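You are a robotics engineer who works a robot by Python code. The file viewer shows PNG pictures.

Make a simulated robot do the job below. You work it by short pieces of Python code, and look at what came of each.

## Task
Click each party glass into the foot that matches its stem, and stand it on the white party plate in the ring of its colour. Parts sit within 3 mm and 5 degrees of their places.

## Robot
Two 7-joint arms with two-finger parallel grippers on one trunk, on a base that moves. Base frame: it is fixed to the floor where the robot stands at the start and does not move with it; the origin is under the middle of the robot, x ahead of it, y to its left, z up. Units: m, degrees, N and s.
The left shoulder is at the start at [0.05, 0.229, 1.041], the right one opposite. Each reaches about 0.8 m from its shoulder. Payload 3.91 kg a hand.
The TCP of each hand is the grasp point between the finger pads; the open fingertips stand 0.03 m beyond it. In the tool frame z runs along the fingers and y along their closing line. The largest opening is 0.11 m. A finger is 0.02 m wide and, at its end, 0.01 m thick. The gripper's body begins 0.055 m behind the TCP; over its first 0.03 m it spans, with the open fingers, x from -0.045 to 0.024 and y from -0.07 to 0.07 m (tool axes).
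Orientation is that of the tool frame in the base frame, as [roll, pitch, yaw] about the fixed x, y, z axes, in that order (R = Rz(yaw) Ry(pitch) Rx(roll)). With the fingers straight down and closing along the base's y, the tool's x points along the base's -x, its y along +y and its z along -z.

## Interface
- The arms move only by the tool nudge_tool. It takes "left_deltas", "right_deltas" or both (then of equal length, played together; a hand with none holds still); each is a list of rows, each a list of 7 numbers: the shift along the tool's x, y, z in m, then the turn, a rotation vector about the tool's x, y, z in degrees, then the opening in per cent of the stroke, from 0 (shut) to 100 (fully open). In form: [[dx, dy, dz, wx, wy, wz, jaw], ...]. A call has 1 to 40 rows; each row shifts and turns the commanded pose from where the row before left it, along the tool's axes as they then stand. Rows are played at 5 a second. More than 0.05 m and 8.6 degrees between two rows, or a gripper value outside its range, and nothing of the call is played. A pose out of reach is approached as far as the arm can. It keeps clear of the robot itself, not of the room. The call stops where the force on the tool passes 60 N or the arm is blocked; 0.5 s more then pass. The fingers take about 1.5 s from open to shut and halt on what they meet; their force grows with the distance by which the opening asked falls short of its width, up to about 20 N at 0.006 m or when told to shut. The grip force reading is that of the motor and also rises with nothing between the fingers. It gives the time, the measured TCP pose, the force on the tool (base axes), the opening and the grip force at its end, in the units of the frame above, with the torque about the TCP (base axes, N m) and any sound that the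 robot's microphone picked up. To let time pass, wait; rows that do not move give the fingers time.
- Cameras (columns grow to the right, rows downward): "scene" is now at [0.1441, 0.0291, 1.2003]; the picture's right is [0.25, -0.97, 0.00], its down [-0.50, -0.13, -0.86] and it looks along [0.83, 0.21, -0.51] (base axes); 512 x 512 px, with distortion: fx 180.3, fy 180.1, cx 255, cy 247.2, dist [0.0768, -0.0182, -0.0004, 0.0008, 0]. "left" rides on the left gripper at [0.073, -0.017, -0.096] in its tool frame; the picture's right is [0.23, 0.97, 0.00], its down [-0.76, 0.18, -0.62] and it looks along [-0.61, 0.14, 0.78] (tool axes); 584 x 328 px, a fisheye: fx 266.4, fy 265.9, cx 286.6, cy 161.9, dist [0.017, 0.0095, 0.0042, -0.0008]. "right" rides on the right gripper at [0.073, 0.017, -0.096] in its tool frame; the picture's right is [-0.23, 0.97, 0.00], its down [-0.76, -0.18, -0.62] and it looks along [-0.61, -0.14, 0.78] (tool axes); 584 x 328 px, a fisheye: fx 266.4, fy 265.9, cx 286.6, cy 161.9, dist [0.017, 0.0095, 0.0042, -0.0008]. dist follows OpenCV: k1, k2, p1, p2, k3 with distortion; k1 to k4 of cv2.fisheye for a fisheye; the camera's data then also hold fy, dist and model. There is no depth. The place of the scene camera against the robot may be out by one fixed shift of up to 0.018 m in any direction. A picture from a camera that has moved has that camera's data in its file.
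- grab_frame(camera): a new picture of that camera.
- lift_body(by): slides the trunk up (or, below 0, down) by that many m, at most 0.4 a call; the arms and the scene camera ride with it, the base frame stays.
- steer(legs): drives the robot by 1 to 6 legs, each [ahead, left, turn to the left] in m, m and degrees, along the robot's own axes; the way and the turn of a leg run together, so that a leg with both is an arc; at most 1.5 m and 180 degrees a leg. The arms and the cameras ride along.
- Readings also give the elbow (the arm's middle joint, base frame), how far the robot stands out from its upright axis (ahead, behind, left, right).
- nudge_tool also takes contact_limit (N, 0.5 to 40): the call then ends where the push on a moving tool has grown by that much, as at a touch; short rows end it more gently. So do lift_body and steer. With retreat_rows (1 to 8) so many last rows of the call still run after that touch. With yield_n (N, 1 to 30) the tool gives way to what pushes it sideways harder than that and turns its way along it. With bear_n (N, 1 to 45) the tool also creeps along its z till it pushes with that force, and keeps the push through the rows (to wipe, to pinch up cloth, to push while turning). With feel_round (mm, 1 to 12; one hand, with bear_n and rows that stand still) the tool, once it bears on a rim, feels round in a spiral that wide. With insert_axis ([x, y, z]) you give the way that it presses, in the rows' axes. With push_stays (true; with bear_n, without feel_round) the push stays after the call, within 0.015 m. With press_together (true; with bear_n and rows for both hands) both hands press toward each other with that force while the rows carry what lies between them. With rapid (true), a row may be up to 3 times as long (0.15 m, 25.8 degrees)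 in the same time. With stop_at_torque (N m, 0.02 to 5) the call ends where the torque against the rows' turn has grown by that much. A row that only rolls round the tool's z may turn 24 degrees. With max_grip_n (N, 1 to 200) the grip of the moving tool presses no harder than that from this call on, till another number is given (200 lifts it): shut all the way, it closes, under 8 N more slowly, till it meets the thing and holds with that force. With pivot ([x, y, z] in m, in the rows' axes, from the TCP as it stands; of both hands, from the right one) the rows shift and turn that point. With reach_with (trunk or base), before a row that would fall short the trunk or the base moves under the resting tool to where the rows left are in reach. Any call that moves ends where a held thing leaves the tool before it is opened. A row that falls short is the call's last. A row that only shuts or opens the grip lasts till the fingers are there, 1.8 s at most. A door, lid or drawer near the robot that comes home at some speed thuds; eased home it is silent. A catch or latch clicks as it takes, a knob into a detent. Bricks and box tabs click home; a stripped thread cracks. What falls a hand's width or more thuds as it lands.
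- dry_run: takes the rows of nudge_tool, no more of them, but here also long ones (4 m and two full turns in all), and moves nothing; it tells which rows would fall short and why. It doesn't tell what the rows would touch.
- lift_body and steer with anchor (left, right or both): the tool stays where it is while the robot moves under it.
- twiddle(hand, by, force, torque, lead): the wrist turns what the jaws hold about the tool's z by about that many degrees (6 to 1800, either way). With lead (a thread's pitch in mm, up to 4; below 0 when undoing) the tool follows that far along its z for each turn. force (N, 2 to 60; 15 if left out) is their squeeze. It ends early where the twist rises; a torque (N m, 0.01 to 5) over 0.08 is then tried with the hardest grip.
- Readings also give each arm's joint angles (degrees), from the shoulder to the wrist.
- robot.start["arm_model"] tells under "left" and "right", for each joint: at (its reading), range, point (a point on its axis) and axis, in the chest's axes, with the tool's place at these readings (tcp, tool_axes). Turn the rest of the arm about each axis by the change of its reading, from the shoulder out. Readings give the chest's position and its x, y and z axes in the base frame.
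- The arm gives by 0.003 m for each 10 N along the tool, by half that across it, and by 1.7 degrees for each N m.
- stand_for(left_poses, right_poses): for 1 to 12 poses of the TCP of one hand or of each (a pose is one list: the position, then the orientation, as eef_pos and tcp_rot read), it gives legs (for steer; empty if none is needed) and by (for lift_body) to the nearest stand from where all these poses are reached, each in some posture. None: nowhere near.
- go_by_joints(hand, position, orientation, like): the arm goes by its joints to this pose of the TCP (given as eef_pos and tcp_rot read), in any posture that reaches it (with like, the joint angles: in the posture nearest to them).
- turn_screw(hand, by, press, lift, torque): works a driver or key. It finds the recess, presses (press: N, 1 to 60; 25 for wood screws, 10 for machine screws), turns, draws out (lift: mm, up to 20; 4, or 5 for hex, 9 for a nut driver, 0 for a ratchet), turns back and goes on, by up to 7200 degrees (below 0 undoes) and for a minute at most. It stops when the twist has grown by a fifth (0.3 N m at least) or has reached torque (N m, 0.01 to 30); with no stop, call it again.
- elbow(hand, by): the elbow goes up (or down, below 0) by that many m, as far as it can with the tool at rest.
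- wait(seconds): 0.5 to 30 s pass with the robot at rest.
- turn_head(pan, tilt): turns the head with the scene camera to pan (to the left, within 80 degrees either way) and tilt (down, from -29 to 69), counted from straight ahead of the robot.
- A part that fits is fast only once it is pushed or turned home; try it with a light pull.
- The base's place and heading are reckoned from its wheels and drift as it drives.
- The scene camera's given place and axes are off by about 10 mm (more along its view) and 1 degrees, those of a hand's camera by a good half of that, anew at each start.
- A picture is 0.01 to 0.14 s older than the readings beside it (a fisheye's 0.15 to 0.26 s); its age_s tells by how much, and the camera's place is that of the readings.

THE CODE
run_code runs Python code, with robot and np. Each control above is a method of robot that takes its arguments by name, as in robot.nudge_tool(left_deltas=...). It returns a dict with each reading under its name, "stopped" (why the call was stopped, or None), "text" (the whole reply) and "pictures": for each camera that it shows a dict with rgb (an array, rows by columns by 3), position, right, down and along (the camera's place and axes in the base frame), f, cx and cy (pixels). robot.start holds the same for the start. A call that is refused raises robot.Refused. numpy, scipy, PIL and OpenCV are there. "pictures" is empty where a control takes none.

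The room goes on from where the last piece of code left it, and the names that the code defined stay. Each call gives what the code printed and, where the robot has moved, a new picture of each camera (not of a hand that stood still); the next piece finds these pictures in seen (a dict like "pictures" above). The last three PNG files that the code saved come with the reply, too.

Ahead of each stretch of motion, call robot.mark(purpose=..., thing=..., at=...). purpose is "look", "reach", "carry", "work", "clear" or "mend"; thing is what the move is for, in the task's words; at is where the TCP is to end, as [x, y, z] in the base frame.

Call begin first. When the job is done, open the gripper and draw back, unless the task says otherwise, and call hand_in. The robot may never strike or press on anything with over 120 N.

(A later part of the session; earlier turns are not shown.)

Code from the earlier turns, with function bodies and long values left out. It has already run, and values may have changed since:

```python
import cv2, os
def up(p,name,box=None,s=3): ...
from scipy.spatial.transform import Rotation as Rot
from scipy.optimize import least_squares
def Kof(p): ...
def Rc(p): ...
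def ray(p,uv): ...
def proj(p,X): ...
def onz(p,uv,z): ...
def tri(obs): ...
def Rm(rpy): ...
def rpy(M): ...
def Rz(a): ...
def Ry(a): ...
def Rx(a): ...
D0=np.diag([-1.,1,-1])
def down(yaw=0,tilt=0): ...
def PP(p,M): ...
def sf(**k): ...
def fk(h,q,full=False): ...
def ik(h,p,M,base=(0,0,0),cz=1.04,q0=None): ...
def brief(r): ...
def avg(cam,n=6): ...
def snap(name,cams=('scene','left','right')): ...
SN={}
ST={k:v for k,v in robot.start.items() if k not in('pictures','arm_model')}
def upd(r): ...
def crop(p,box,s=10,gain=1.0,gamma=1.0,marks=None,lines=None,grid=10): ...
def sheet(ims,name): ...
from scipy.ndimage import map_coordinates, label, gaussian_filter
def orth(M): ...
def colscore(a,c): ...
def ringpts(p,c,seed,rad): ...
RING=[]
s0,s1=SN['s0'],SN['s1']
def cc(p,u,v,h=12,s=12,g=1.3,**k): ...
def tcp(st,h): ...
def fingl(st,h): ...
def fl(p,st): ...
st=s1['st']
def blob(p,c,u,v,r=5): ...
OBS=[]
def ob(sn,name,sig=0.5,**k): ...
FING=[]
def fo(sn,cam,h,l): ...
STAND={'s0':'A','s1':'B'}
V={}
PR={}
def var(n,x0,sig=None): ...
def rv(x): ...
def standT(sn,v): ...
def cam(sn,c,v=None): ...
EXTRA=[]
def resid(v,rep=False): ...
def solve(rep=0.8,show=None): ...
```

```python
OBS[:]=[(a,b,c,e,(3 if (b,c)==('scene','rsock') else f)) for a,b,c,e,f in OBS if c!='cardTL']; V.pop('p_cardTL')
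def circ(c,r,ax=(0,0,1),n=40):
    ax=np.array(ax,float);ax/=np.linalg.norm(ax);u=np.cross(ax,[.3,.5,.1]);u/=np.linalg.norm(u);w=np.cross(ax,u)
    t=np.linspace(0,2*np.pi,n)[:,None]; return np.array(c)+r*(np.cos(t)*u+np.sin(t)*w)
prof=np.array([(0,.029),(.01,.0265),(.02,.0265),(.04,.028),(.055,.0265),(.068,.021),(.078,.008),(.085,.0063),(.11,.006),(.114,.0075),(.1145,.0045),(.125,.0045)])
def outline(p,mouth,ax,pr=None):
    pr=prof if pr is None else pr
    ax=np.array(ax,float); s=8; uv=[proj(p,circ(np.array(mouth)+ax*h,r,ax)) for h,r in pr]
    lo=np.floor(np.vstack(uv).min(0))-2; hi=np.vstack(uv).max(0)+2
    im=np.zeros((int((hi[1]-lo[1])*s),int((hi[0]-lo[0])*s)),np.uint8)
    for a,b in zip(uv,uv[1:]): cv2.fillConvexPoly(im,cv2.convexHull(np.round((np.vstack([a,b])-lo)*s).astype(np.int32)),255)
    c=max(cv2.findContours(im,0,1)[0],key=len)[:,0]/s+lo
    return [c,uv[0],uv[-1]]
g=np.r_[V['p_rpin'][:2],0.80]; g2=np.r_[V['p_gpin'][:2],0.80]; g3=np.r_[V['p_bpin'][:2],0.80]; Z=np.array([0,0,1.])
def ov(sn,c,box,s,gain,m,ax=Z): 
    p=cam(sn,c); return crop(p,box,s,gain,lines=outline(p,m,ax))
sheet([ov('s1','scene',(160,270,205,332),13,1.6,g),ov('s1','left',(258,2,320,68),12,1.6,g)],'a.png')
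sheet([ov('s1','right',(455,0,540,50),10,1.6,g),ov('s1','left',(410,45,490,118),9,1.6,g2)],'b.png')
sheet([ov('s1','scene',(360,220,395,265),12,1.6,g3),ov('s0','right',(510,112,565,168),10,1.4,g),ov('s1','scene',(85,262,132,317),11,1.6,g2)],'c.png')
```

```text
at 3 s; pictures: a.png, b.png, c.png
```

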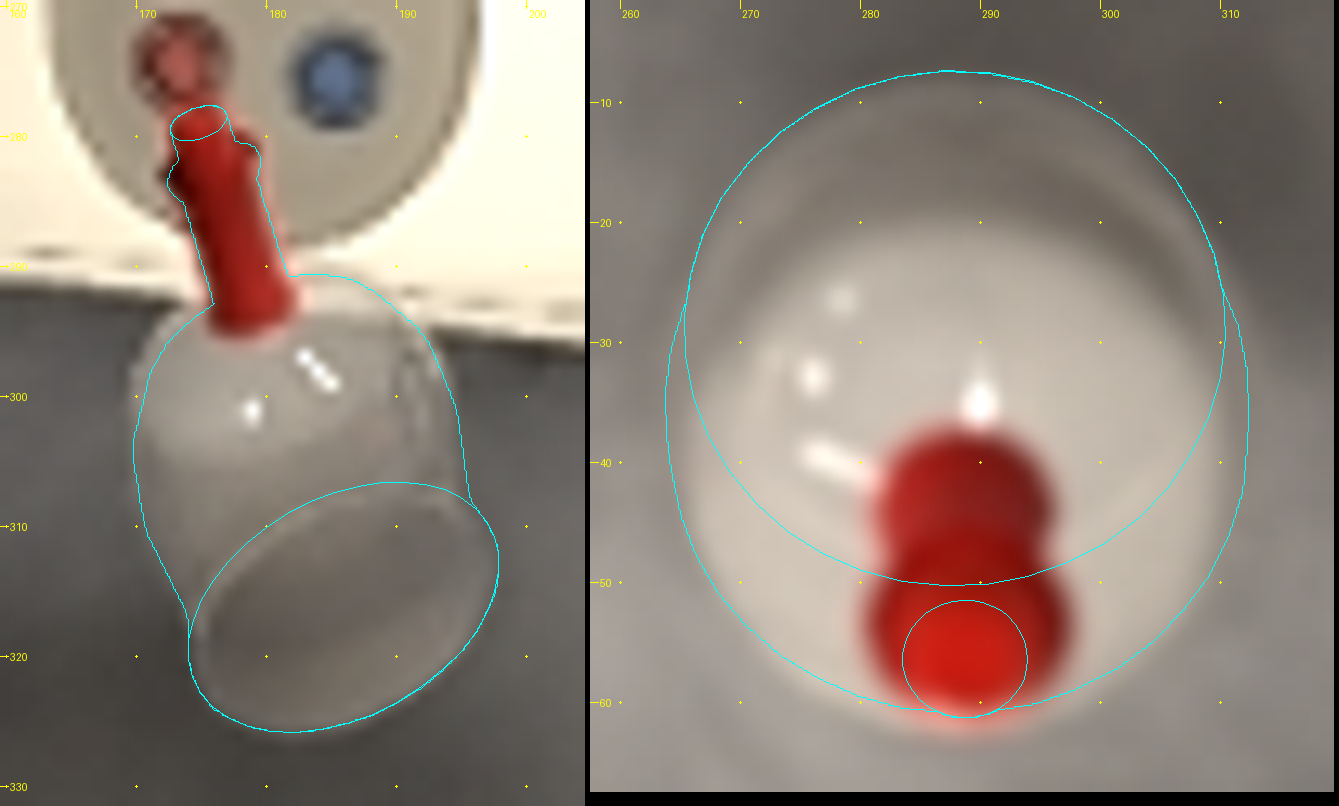

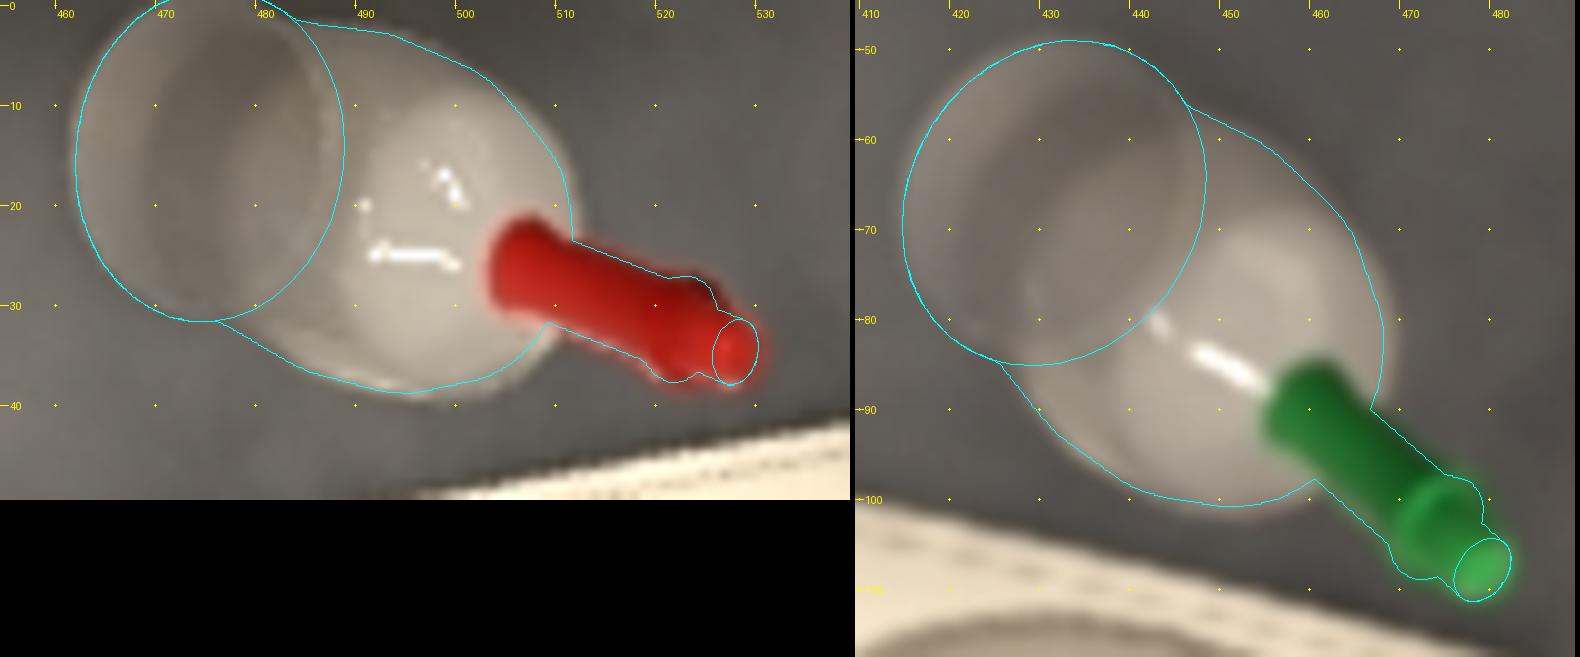

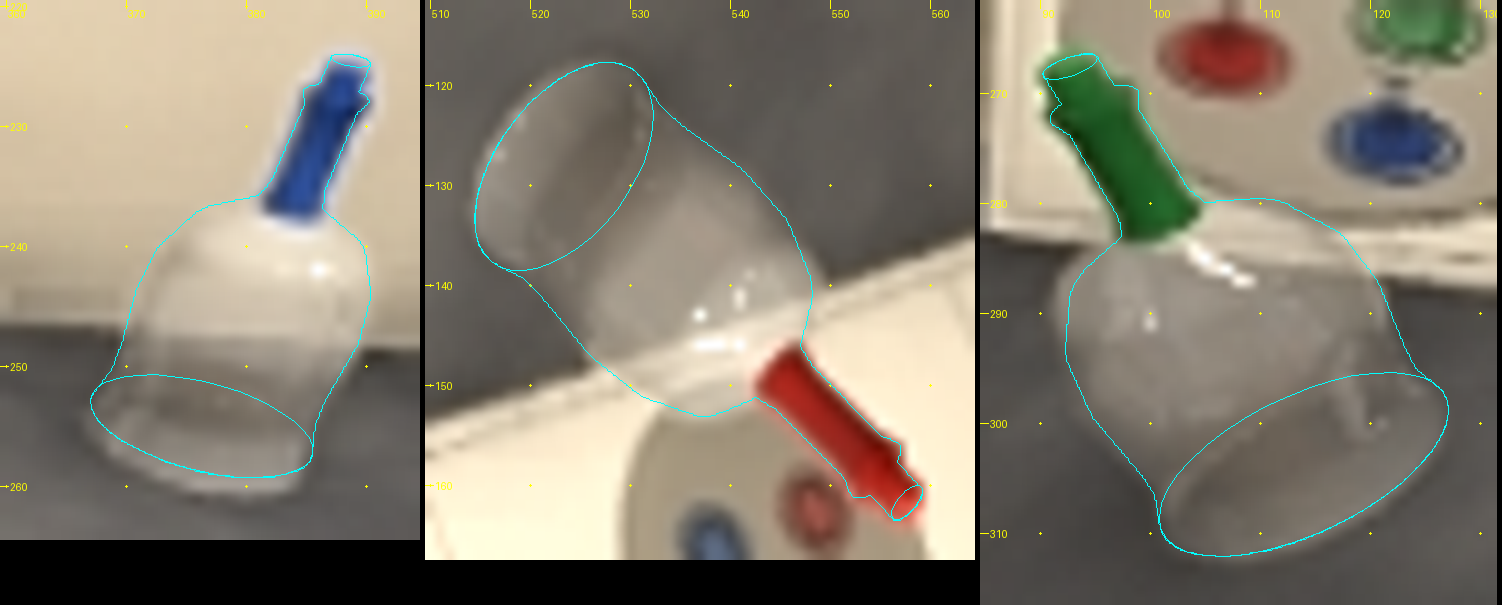

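```python
from scipy.spatial.transform import Slerp
from scipy.ndimage import gaussian_filter1d
prof=np.array([(0,.0285),(.01,.0265),(.02,.0265),(.04,.028),(.055,.027),(.068,.0228),(.076,.016),(.08,.008),(.085,.0063),(.11,.006),(.1145,.0078),(.115,.0046),(.125,.0046)])
JAW={'left':100,'right':100}
def dense(h,wps,smooth=0.06,start=None):
    p0,M0=tcp(ST,h) if start is None else start
    Pp=np.array([p0]+[w[0] for w in wps],float); Ms=Rot.from_matrix([M0]+[w[1] for w in wps]); J=np.array([JAW[h]]+[w[2] for w in wps],float)
    seg=np.maximum(np.linalg.norm(np.diff(Pp,axis=0),axis=1)/.04,(Ms[:-1].inv()*Ms[1:]).magnitude()/np.radians(8))+1e-4
    s=np.r_[0,np.cumsum(seg)]/seg.sum(); s[-1]=1; u=np.linspace(0,1,401)
    Q=Slerp(s,Ms)(u).as_quat()
    for i in range(1,len(Q)):
        if Q[i]@Q[i-1]<0: Q[i]*=-1
    X=np.c_[np.array([np.interp(u,s,Pp[:,i]) for i in range(3)]).T,Q,np.interp(u,s,J)]
    if len(wps)>1 and smooth:
        E=np.vstack([2*X[0]-X[:0:-1],X,2*X[-1]-X[-2::-1]]); X=gaussian_filter1d(E,smooth*400,axis=0)[400:801]
    return X
def sample(X,n):
    t=np.linspace(0,1,2001); a=min(.5,2.5/n); v=np.minimum(1,np.minimum(t,1-t)/a); s=np.cumsum(v); s=(s-s[0])/(s[-1]-s[0])
    u=np.interp(np.linspace(0,1,n+1),t,s); Y=np.array([np.interp(u,np.linspace(0,1,len(X)),X[:,i]) for i in range(8)]).T
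    Rs=Rot.from_quat(Y[:,3:7]); rows=[]
    for i in range(n):
        rows.append([float(x) for x in np.r_[Rs[i].inv().apply(Y[i+1,:3]-Y[i,:3]),np.degrees((Rs[i].inv()*Rs[i+1]).as_rotvec()),np.clip(round(Y[i+1,7],1),0,100)]])
    return rows,Y
def plan(left=None,right=None,v=.04,w=8.3,smooth=.06,nmin=2):
    D={h:dense(h,x,smooth) for h,x in(('left',left),('right',right)) if x}
    for n in range(nmin,41):
        out={h:sample(X,n) for h,X in D.items()}
        A=np.vstack([o[0] for o in out.values()])
        if np.linalg.norm(A[:,:3],axis=1).max()<=v and np.linalg.norm(A[:,3:6],axis=1).max()<=w: break
    return out
def show(r,hs=('left','right')):
    print('stopped',r['stopped'],'t',r.get('clock'),'chest',ST['chest position'])
    for h in hs:
        print(h,*[ST.get(h+'_'+k) for k in('eef_pos','tcp_rot','wrist_force','ft_torque','gripper_width','grasp_force')]); print('   ',ST[h+'_joint angles'],ST[h+'_elbow'])
    for k in r:
        if k not in robot.start: print(k,':',r[k])
def dry(left=None,right=None,**k):
    o=plan(left,right,**k); r=robot.dry_run(**{h+'_deltas':x[0] for h,x in o.items()}); print(len(list(o.values())[0][0]),'rows:',r['text']); return r
def go(left=None,right=None,v=.04,w=8.3,smooth=.06,nmin=2,**k):
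    o=plan(left,right,v,w,smooth,nmin); r=upd(robot.nudge_tool(**{h+'_deltas':x[0] for h,x in o.items()},**k))
    for h,x in o.items(): JAW[h]=x[0][-1][6]
    show(r,list(o)); return r
def jaw(h,j,n=1,**k):
    r=upd(robot.nudge_tool(**{h+'_deltas':[[0,0,0,0,0,0,j]]*n},**k)); JAW[h]=j; show(r,[h]); return r
HL=Rx(-90)@D0; HR=Rx(90)@D0
gp=np.r_[V['p_rpin'][:2],0.914]
Lw=[(gp+[0,0,.06],D0,45),(gp,D0,35)]; Rw=[((0.66,0.06,1.07),HR,80)]
dry(Lw,Rw,v=.03)
```

```text
14 rows: every row is in reach
at 3 s; pictures: scene
```

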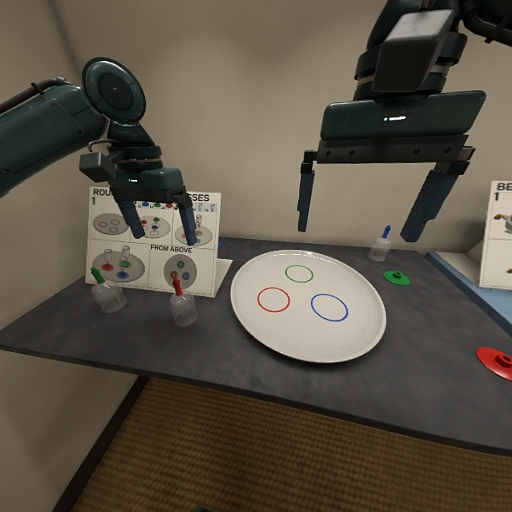

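```python
robot.mark(purpose='reach',thing='red party glass',at=[float(x) for x in gp])
r=go(Lw,Rw,v=.03)
d=snap('s2'); STAND['s2']='B'
sheet([ov('s2','left',(200,20,380,220),5,1.4,g),ov('s2','scene',(150,250,215,332),10,1.6,g)],'a.png')
up(d['right'],'b.png',None,2)
```

```text
stopped None t 5.6 chest [0.2629, 0.1866, 1.0407]
left [0.6945, 0.4711, 0.9153] [-179.8, 0.1, -180.0] [-1.2, -0.3, -0.1] [-0.03, 0.03, 0.0] 0.0387 0.1
    [99.7, 61.7, -90.3, 108.4, 97.1, -96.2, 47.5] [0.478, 0.6776, 1.0711]
right [0.6596, 0.0614, 1.0706] [89.9, 0.0, -179.8] [1.1, -0.1, 0.3] [-0.01, 0.01, 0.02] 0.088 0.1
    [59.8, 64.2, -47.9, 115.1, -22.9, 48.0, -155.3] [0.4456, -0.3162, 0.979]
left joints allow a turn about the tool's z of : [220.0, -120.0]
right joints allow a turn about the tool's z of : [360.0, -50.0]
at 6 s; pictures: scene, right, left, a.png, b.png
```

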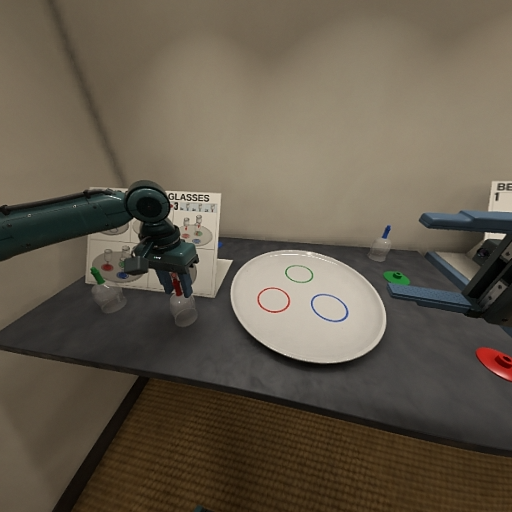

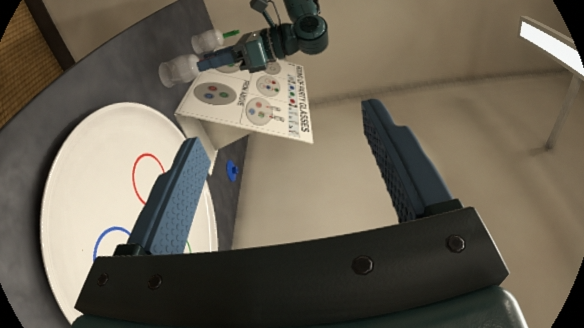

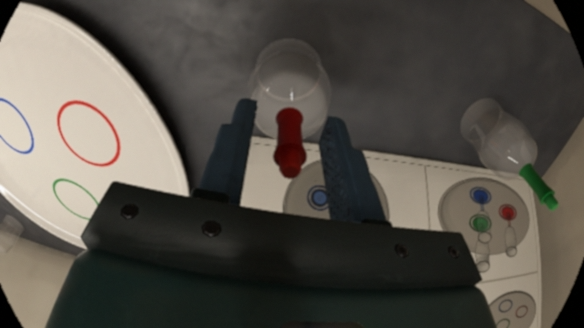

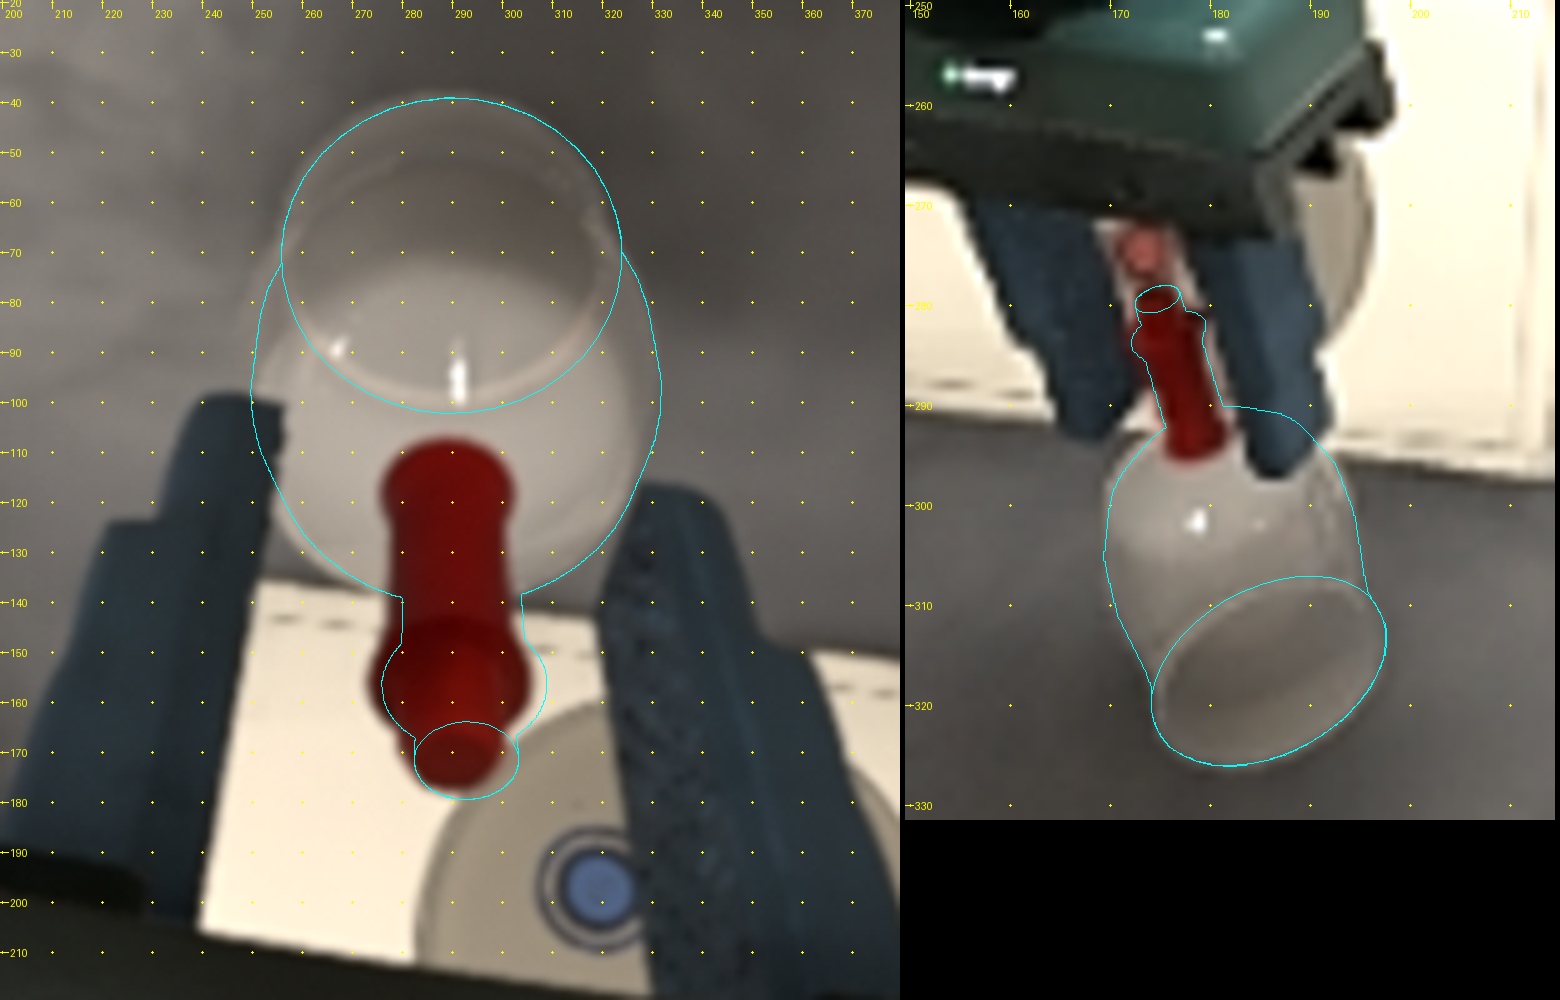

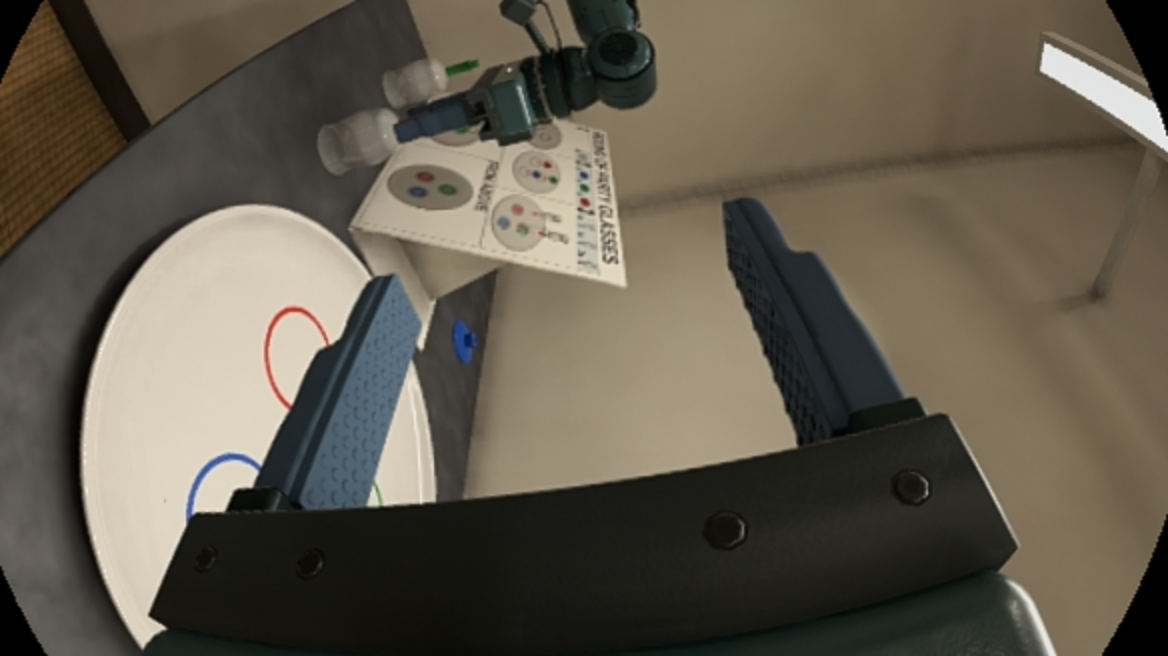

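```python
ob('s2','rpin',0.7,left=(290,170.3))
r=upd(robot.nudge_tool(left_deltas=[[0,-0.001,0.001,0,0,0,24],[0,0,0,0,0,0,0]],max_grip_n=18)); JAW['left']=0; show(r,['left'])
d=snap('s3'); STAND['s3']='B'
sheet([ov('s3','left',(200,20,380,220),5,1.4,g),ov('s3','right',(150,20,260,100),7,1.4,g)],'a.png')
hx,hz=0.66,1.07
Lw=[(gp+[0,0,.07],D0,0),((0.68,0.40,1.05),Rx(-35)@D0,0),((hx,0.235,hz),HL,0)]
dry(Lw)
```

```text
stopped None t 6.7 chest [0.263, 0.1866, 1.0407]
left [0.6949, 0.4704, 0.9145] [-179.9, 0.1, -180.0] [-0.3, 0.0, -0.1] [-0.02, -0.01, 0.0] 0.0129 16.8
    [99.6, 61.6, -90.2, 108.5, 97.0, -96.2, 47.6] [0.4785, 0.6778, 1.0674]
left joints allow a turn about the tool's z of : [220.0, -120.0]
16 rows: every row is in reach
at 7 s; pictures: scene, left, a.png
```

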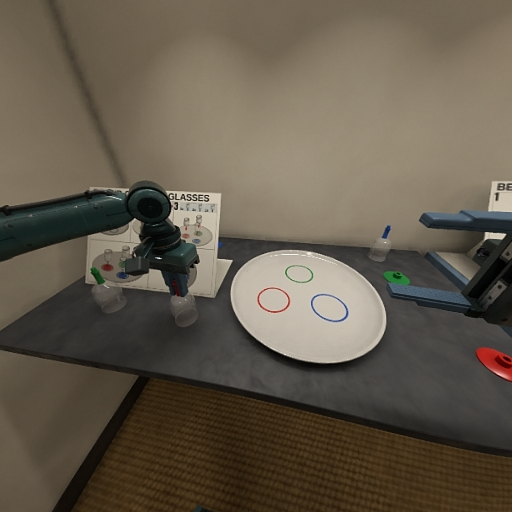

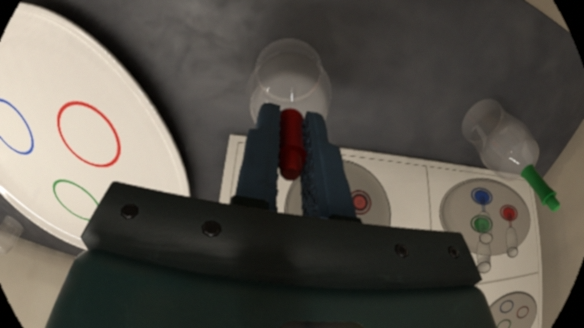

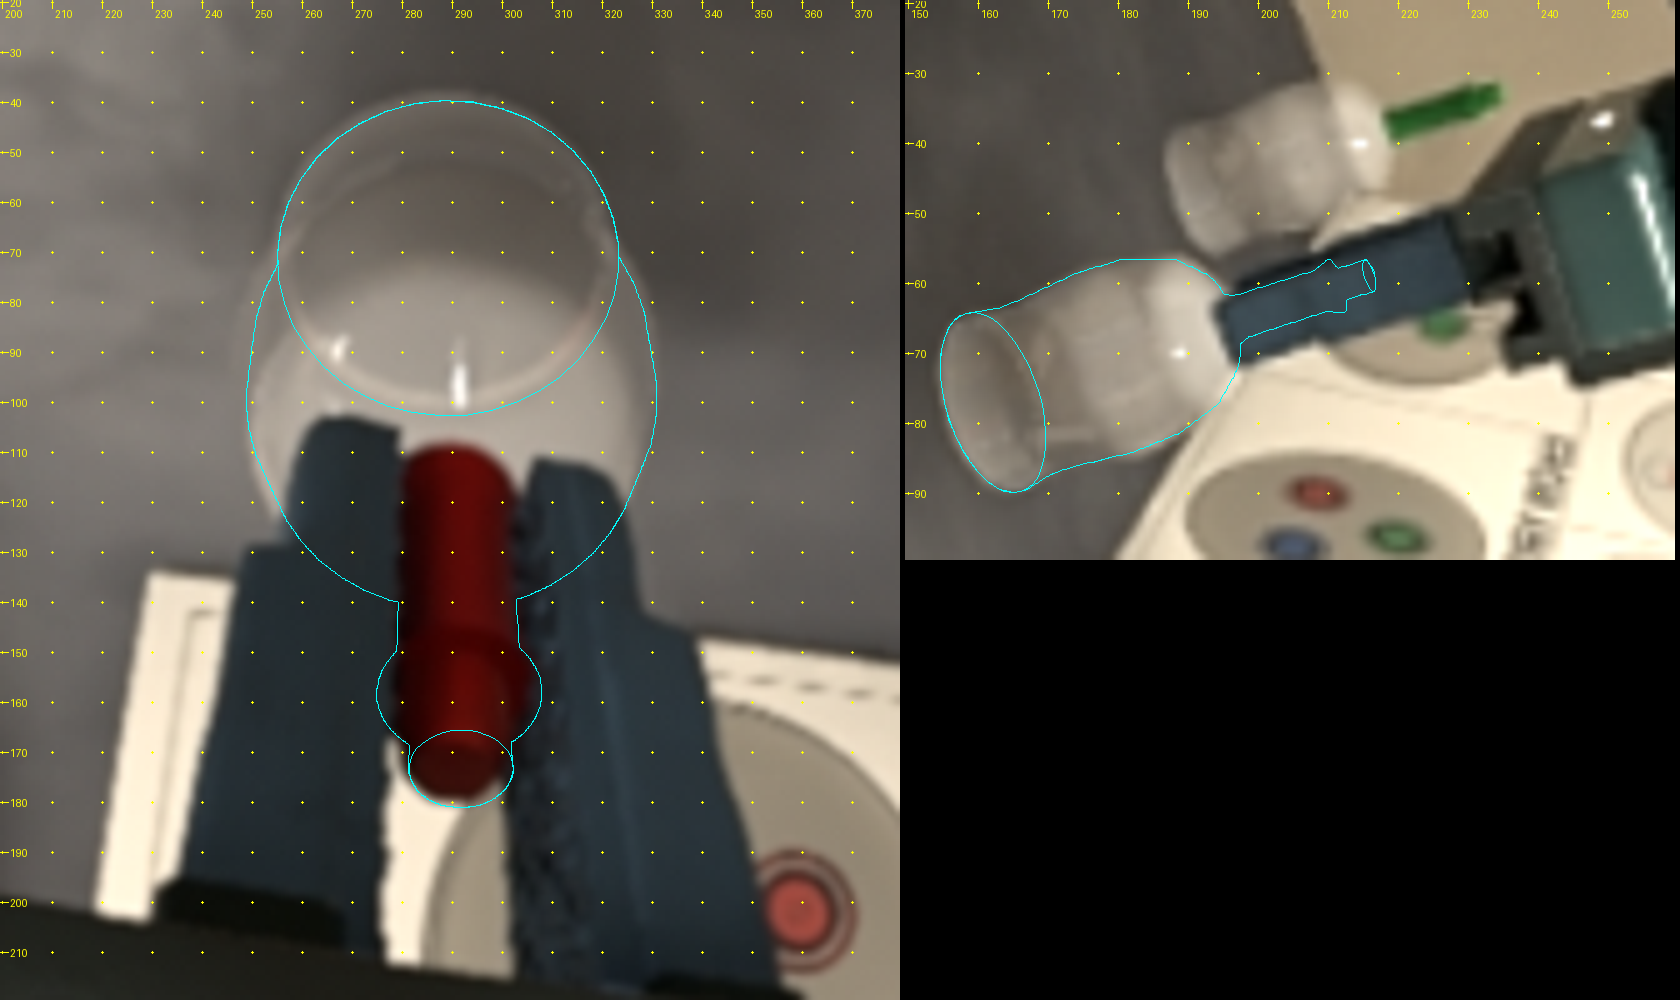

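```python
pr_,Mr_=tcp(ST,'right'); tgt=pr_+[0,0.0895,0]
Lw=[(gp+[0,0,.07],D0,0),((0.68,0.41,1.05),Rx(-35)@D0,0),(tgt+[0,.10,0],HL,0),(tgt,HL,0)]
q=dry(Lw,smooth=.04)
if 'every row' in q['text']:
    robot.mark(purpose='carry',thing='red party glass',at=[float(x) for x in tgt])
    r=go(Lw,smooth=.04)
    d=snap('s4'); STAND['s4']='B'
    p_,M_=tcp(ST,'left'); m=p_+M_[:,2]*.1145
    sheet([ov('s4','left',(200,10,380,200),5,1.2,m,-M_[:,2]),ov('s4','right',(170,30,410,260),4,1.2,m,-M_[:,2])],'a.png')
    sheet([ov('s4','scene',(300,190,512,330),6,1.2,m,-M_[:,2])],'b.png')
```

```text
18 rows: every row is in reach
stopped None t 10.7 chest [0.2632, 0.1862, 1.0398]
left [0.658, 0.1521, 1.0697] [-90.0, 0.2, 179.9] [0.2, -0.6, 0.1] [0.02, -0.04, -0.02] 0.0127 16.2
    [75.1, 42.6, -66.9, 116.8, 135.3, -24.3, 43.0] [0.5501, 0.6089, 0.9856]
left joints allow a turn about the tool's z of : [230.0, -150.0]
at 11 s; pictures: scene, left, a.png, b.png
```

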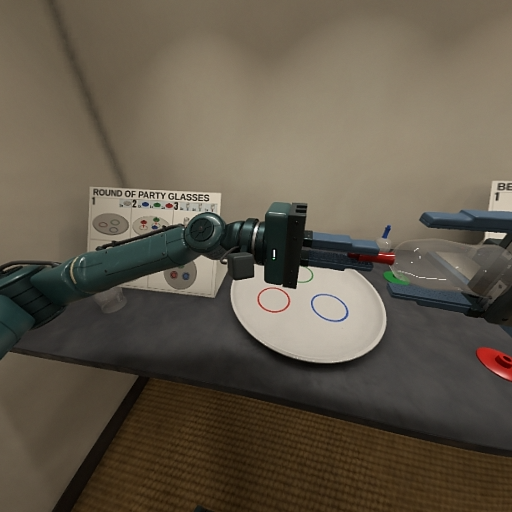

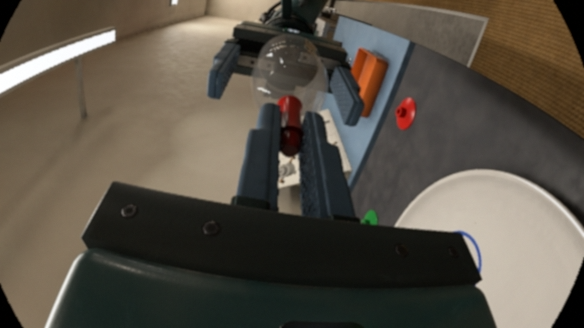

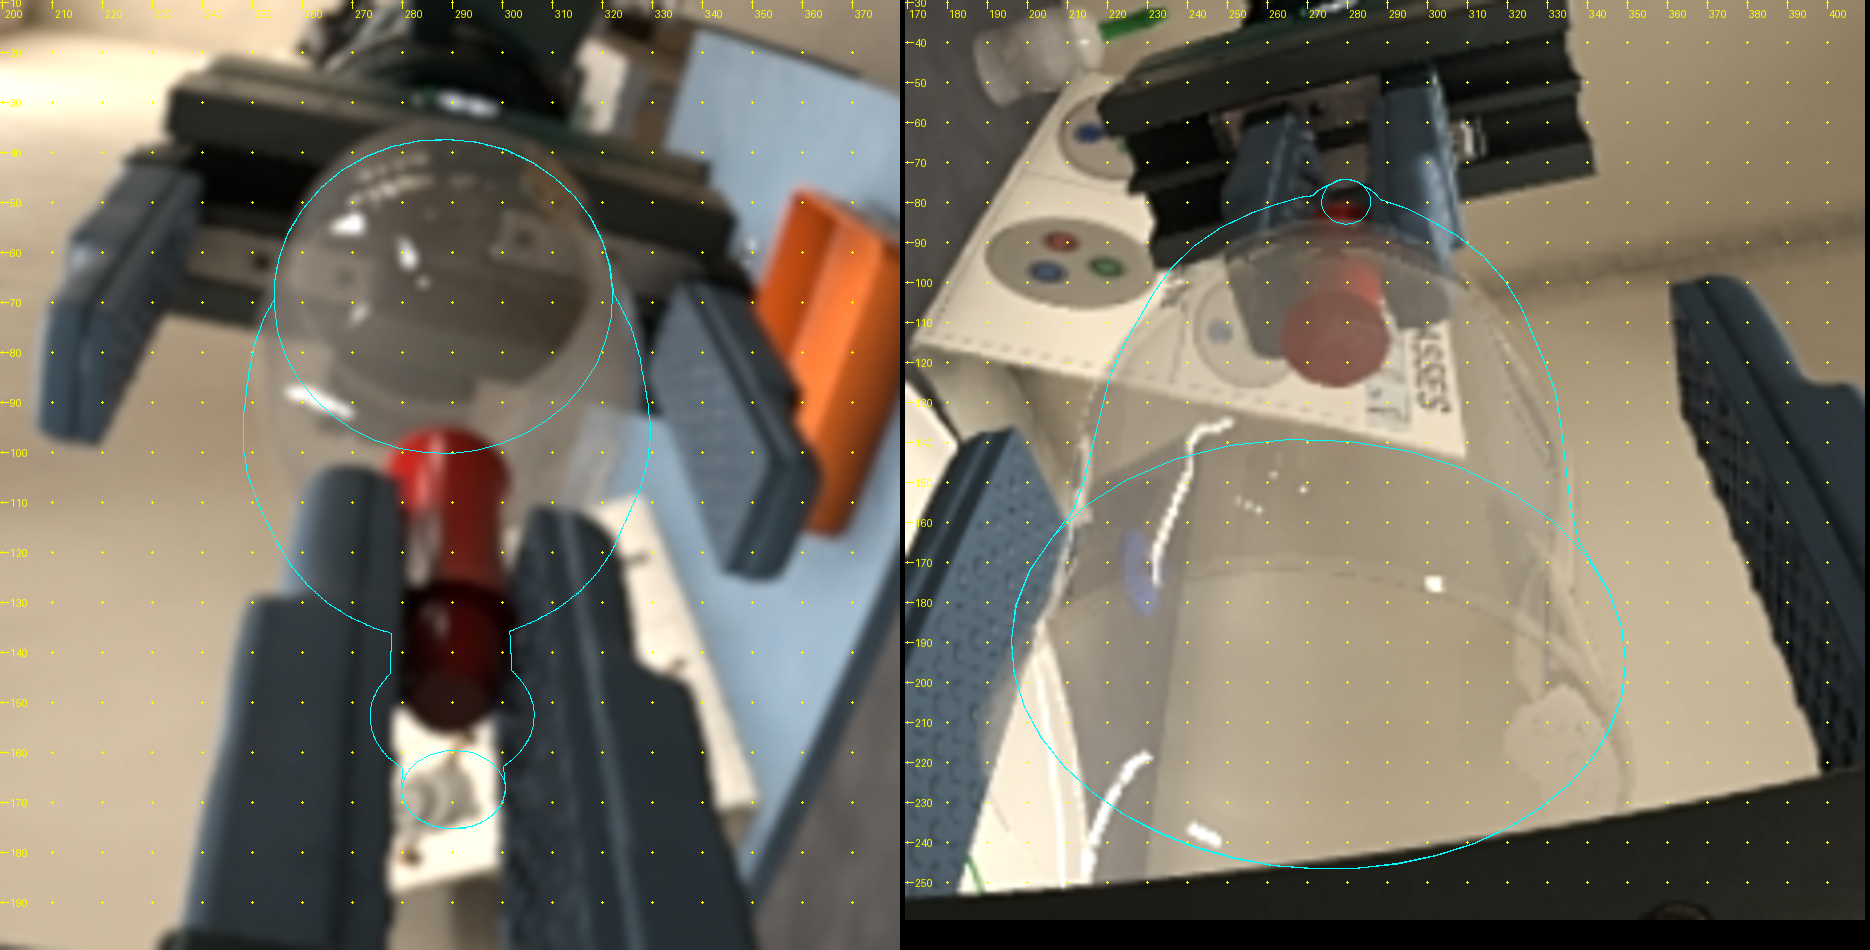

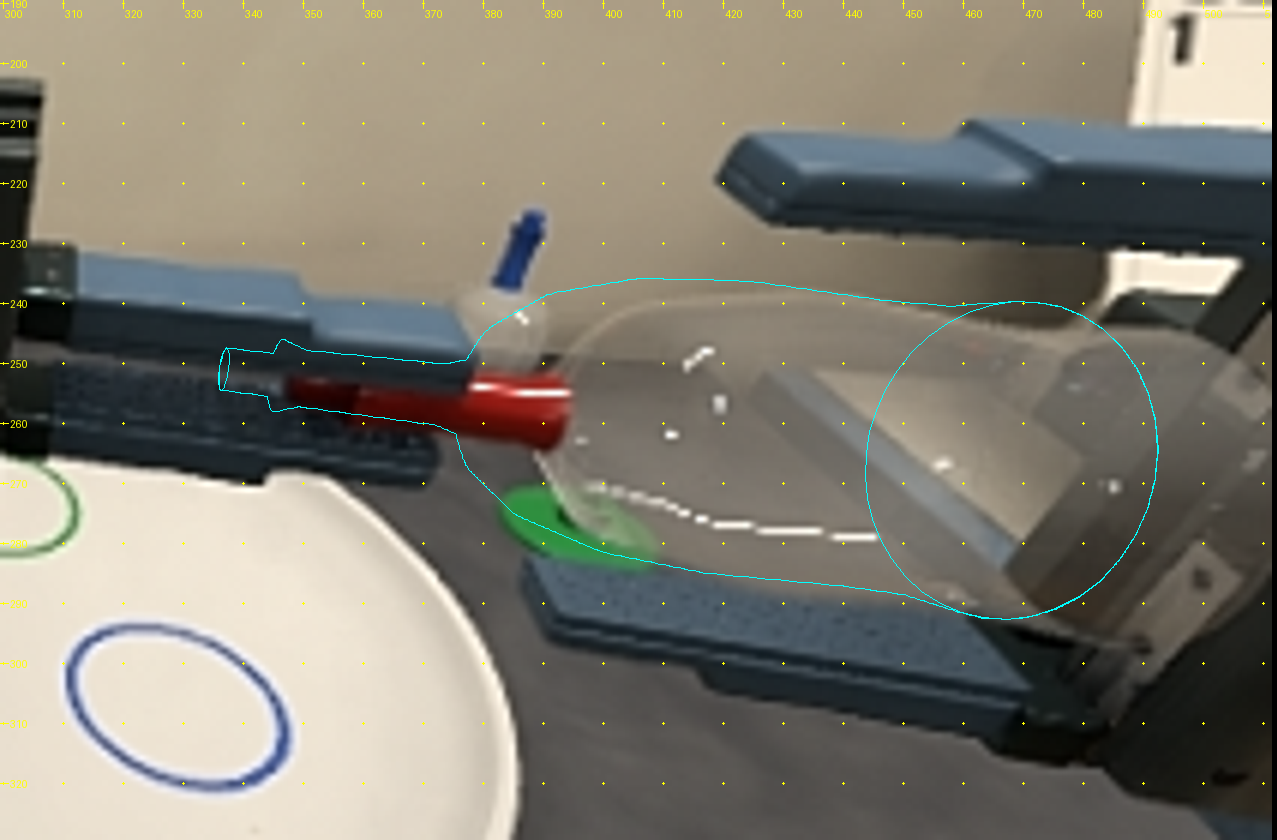

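```python
def intool(X,h,st=None):
    p,M=tcp(ST if st is None else st,h); return (np.array(X)-p)@M
c=lambda k:cam('s4',k)
b_,e=tri([(c('left'),(289,105.5)),(c('right'),(277,114)),(c('scene'),(391,257.5))]); print(b_,e,intool(b_,'left'),intool(b_,'right'))
t_,e=tri([(c('left'),(289.3,149.5)),(c('scene'),(347.7,253.3))]); print(t_,e,intool(t_,'left'),intool(t_,'right'))
print(intool(onz(c('scene'),[(386,283),(390,292.5),(471,304),(458.5,292.5)],1.0706-.044),'right'))
a=robot.grab_frame(camera='left')['pictures']['left']
sheet([crop(SN['s3']['left'],(250,80,330,190),7,1.8),crop(SN['s4']['left'],(250,80,330,190),7,1.8),crop(a,(250,80,330,190),7,1.8)],'a.png')
up(SN['s2']['scene'],'b.png',(80,180,230,300),8)
```

```text
[0.6568 0.1047 1.0699] [array([ 0. , -0.4]), array([0.4, 0.3]), array([-0.2,  0.1])] [ 0.0011 -0.0002  0.0474] [ 0.0026 -0.0007  0.043 ]
[0.6568 0.1503 1.0697] [array([ 1.2, -0.6]), array([-0.1, -0.5])] [0.0012 0.     0.0018] [ 0.0025 -0.0009  0.0886]
[[-0.0036 -0.044   0.0327]
 [ 0.0143 -0.044   0.0339]
 [ 0.0113 -0.044  -0.0437]
 [-0.0065 -0.044  -0.042 ]]
at 11 s; pictures: a.png, b.png
```

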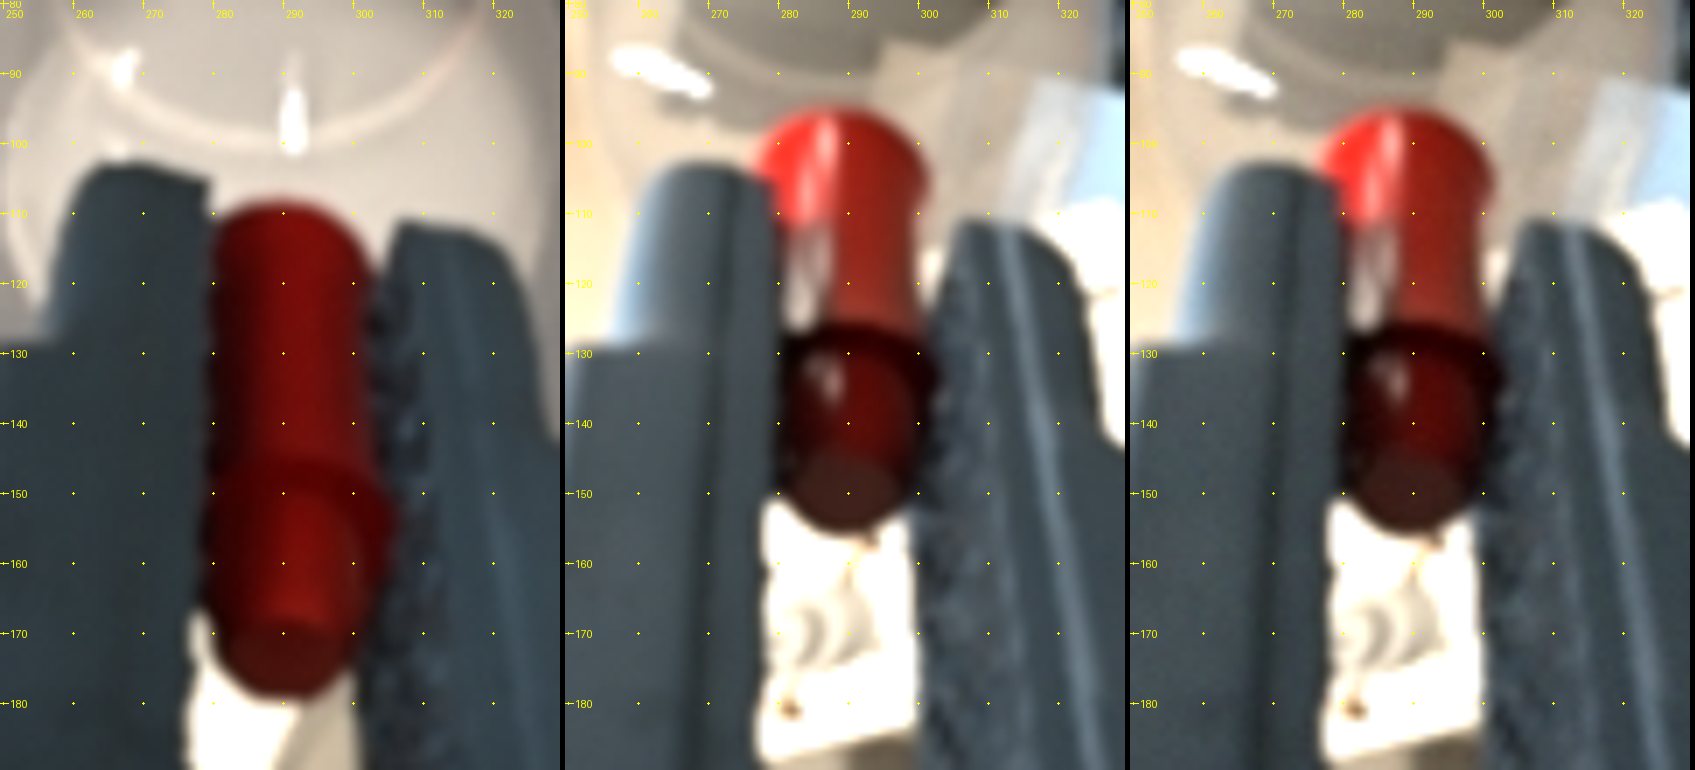

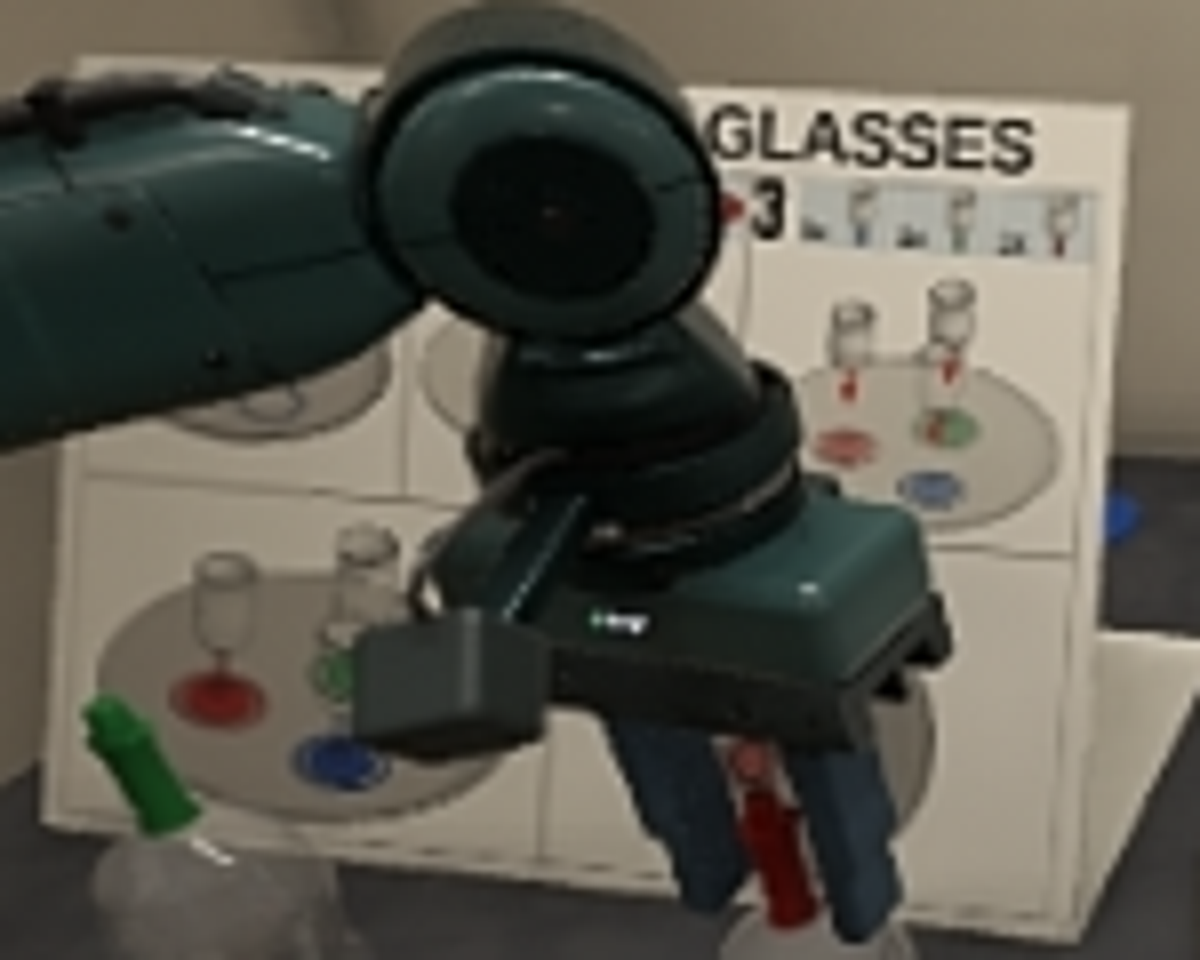

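```python
robot.mark(purpose='reach',thing='red party glass',at=[0.657,0.050,1.07])
r=upd(robot.nudge_tool(right_deltas=[[0.0025,-0.0007,-0.012,0,0,0,64],[0,0,0,0,0,0,0]],max_grip_n=20)); JAW['right']=0; show(r)
if 0.048<ST['right_gripper_width']<0.06:
    robot.mark(purpose='clear',thing='red party glass',at=ST['left_eef_pos'])
    jaw('left',35)
d=snap('s5'); STAND['s5']='B'
p_,M_=tcp(ST,'right'); m=p_-M_[:,2]*.025
sheet([ov('s5','left',(200,10,380,200),5,1.2,m,M_[:,2]),ov('s5','right',(170,30,410,260),4,1.2,m,M_[:,2])],'a.png')
sheet([ov('s5','scene',(300,190,512,330),6,1.2,m,M_[:,2])],'b.png')
```

```text
stopped None t 12.1 chest [0.2632, 0.1862, 1.0398]
left [0.6592, 0.1531, 1.0697] [-89.9, 0.1, 179.9] [0.2, 0.4, 1.2] [-0.08, -0.02, 0.01] 0.0121 14.8
    [74.9, 42.6, -66.7, 116.9, 135.5, -24.3, 42.8] [0.5501, 0.6089, 0.9856]
right [0.657, 0.0488, 1.0696] [90.2, 0.0, -179.9] [0.4, -0.7, -1.0] [-0.05, 0.0, 0.02] 0.0517 19.6
    [58.5, 66.2, -46.5, 115.0, -21.5, 49.8, -156.1] [0.4338, -0.319, 0.9773]
right joints allow a turn about the tool's z of : [360.0, -50.0]
stopped None t 12.9 chest [0.2632, 0.1862, 1.0398]
left [0.6591, 0.153, 1.0693] [-89.9, 0.1, 179.9] [-0.2, -0.3, -0.8] [-0.01, 0.0, -0.02] 0.0382 0.0
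    [74.9, 42.6, -66.7, 116.9, 135.5, -24.3, 42.8] [0.5475, 0.6106, 0.9864]
left_mean force : [0.17, 0.32, 0.44]
right_mean force : [0.2, 0.08, 0.19]
left joints allow a turn about the tool's z of : [230.0, -150.0]
at 13 s; pictures: scene, right, left, a.png, b.png
```

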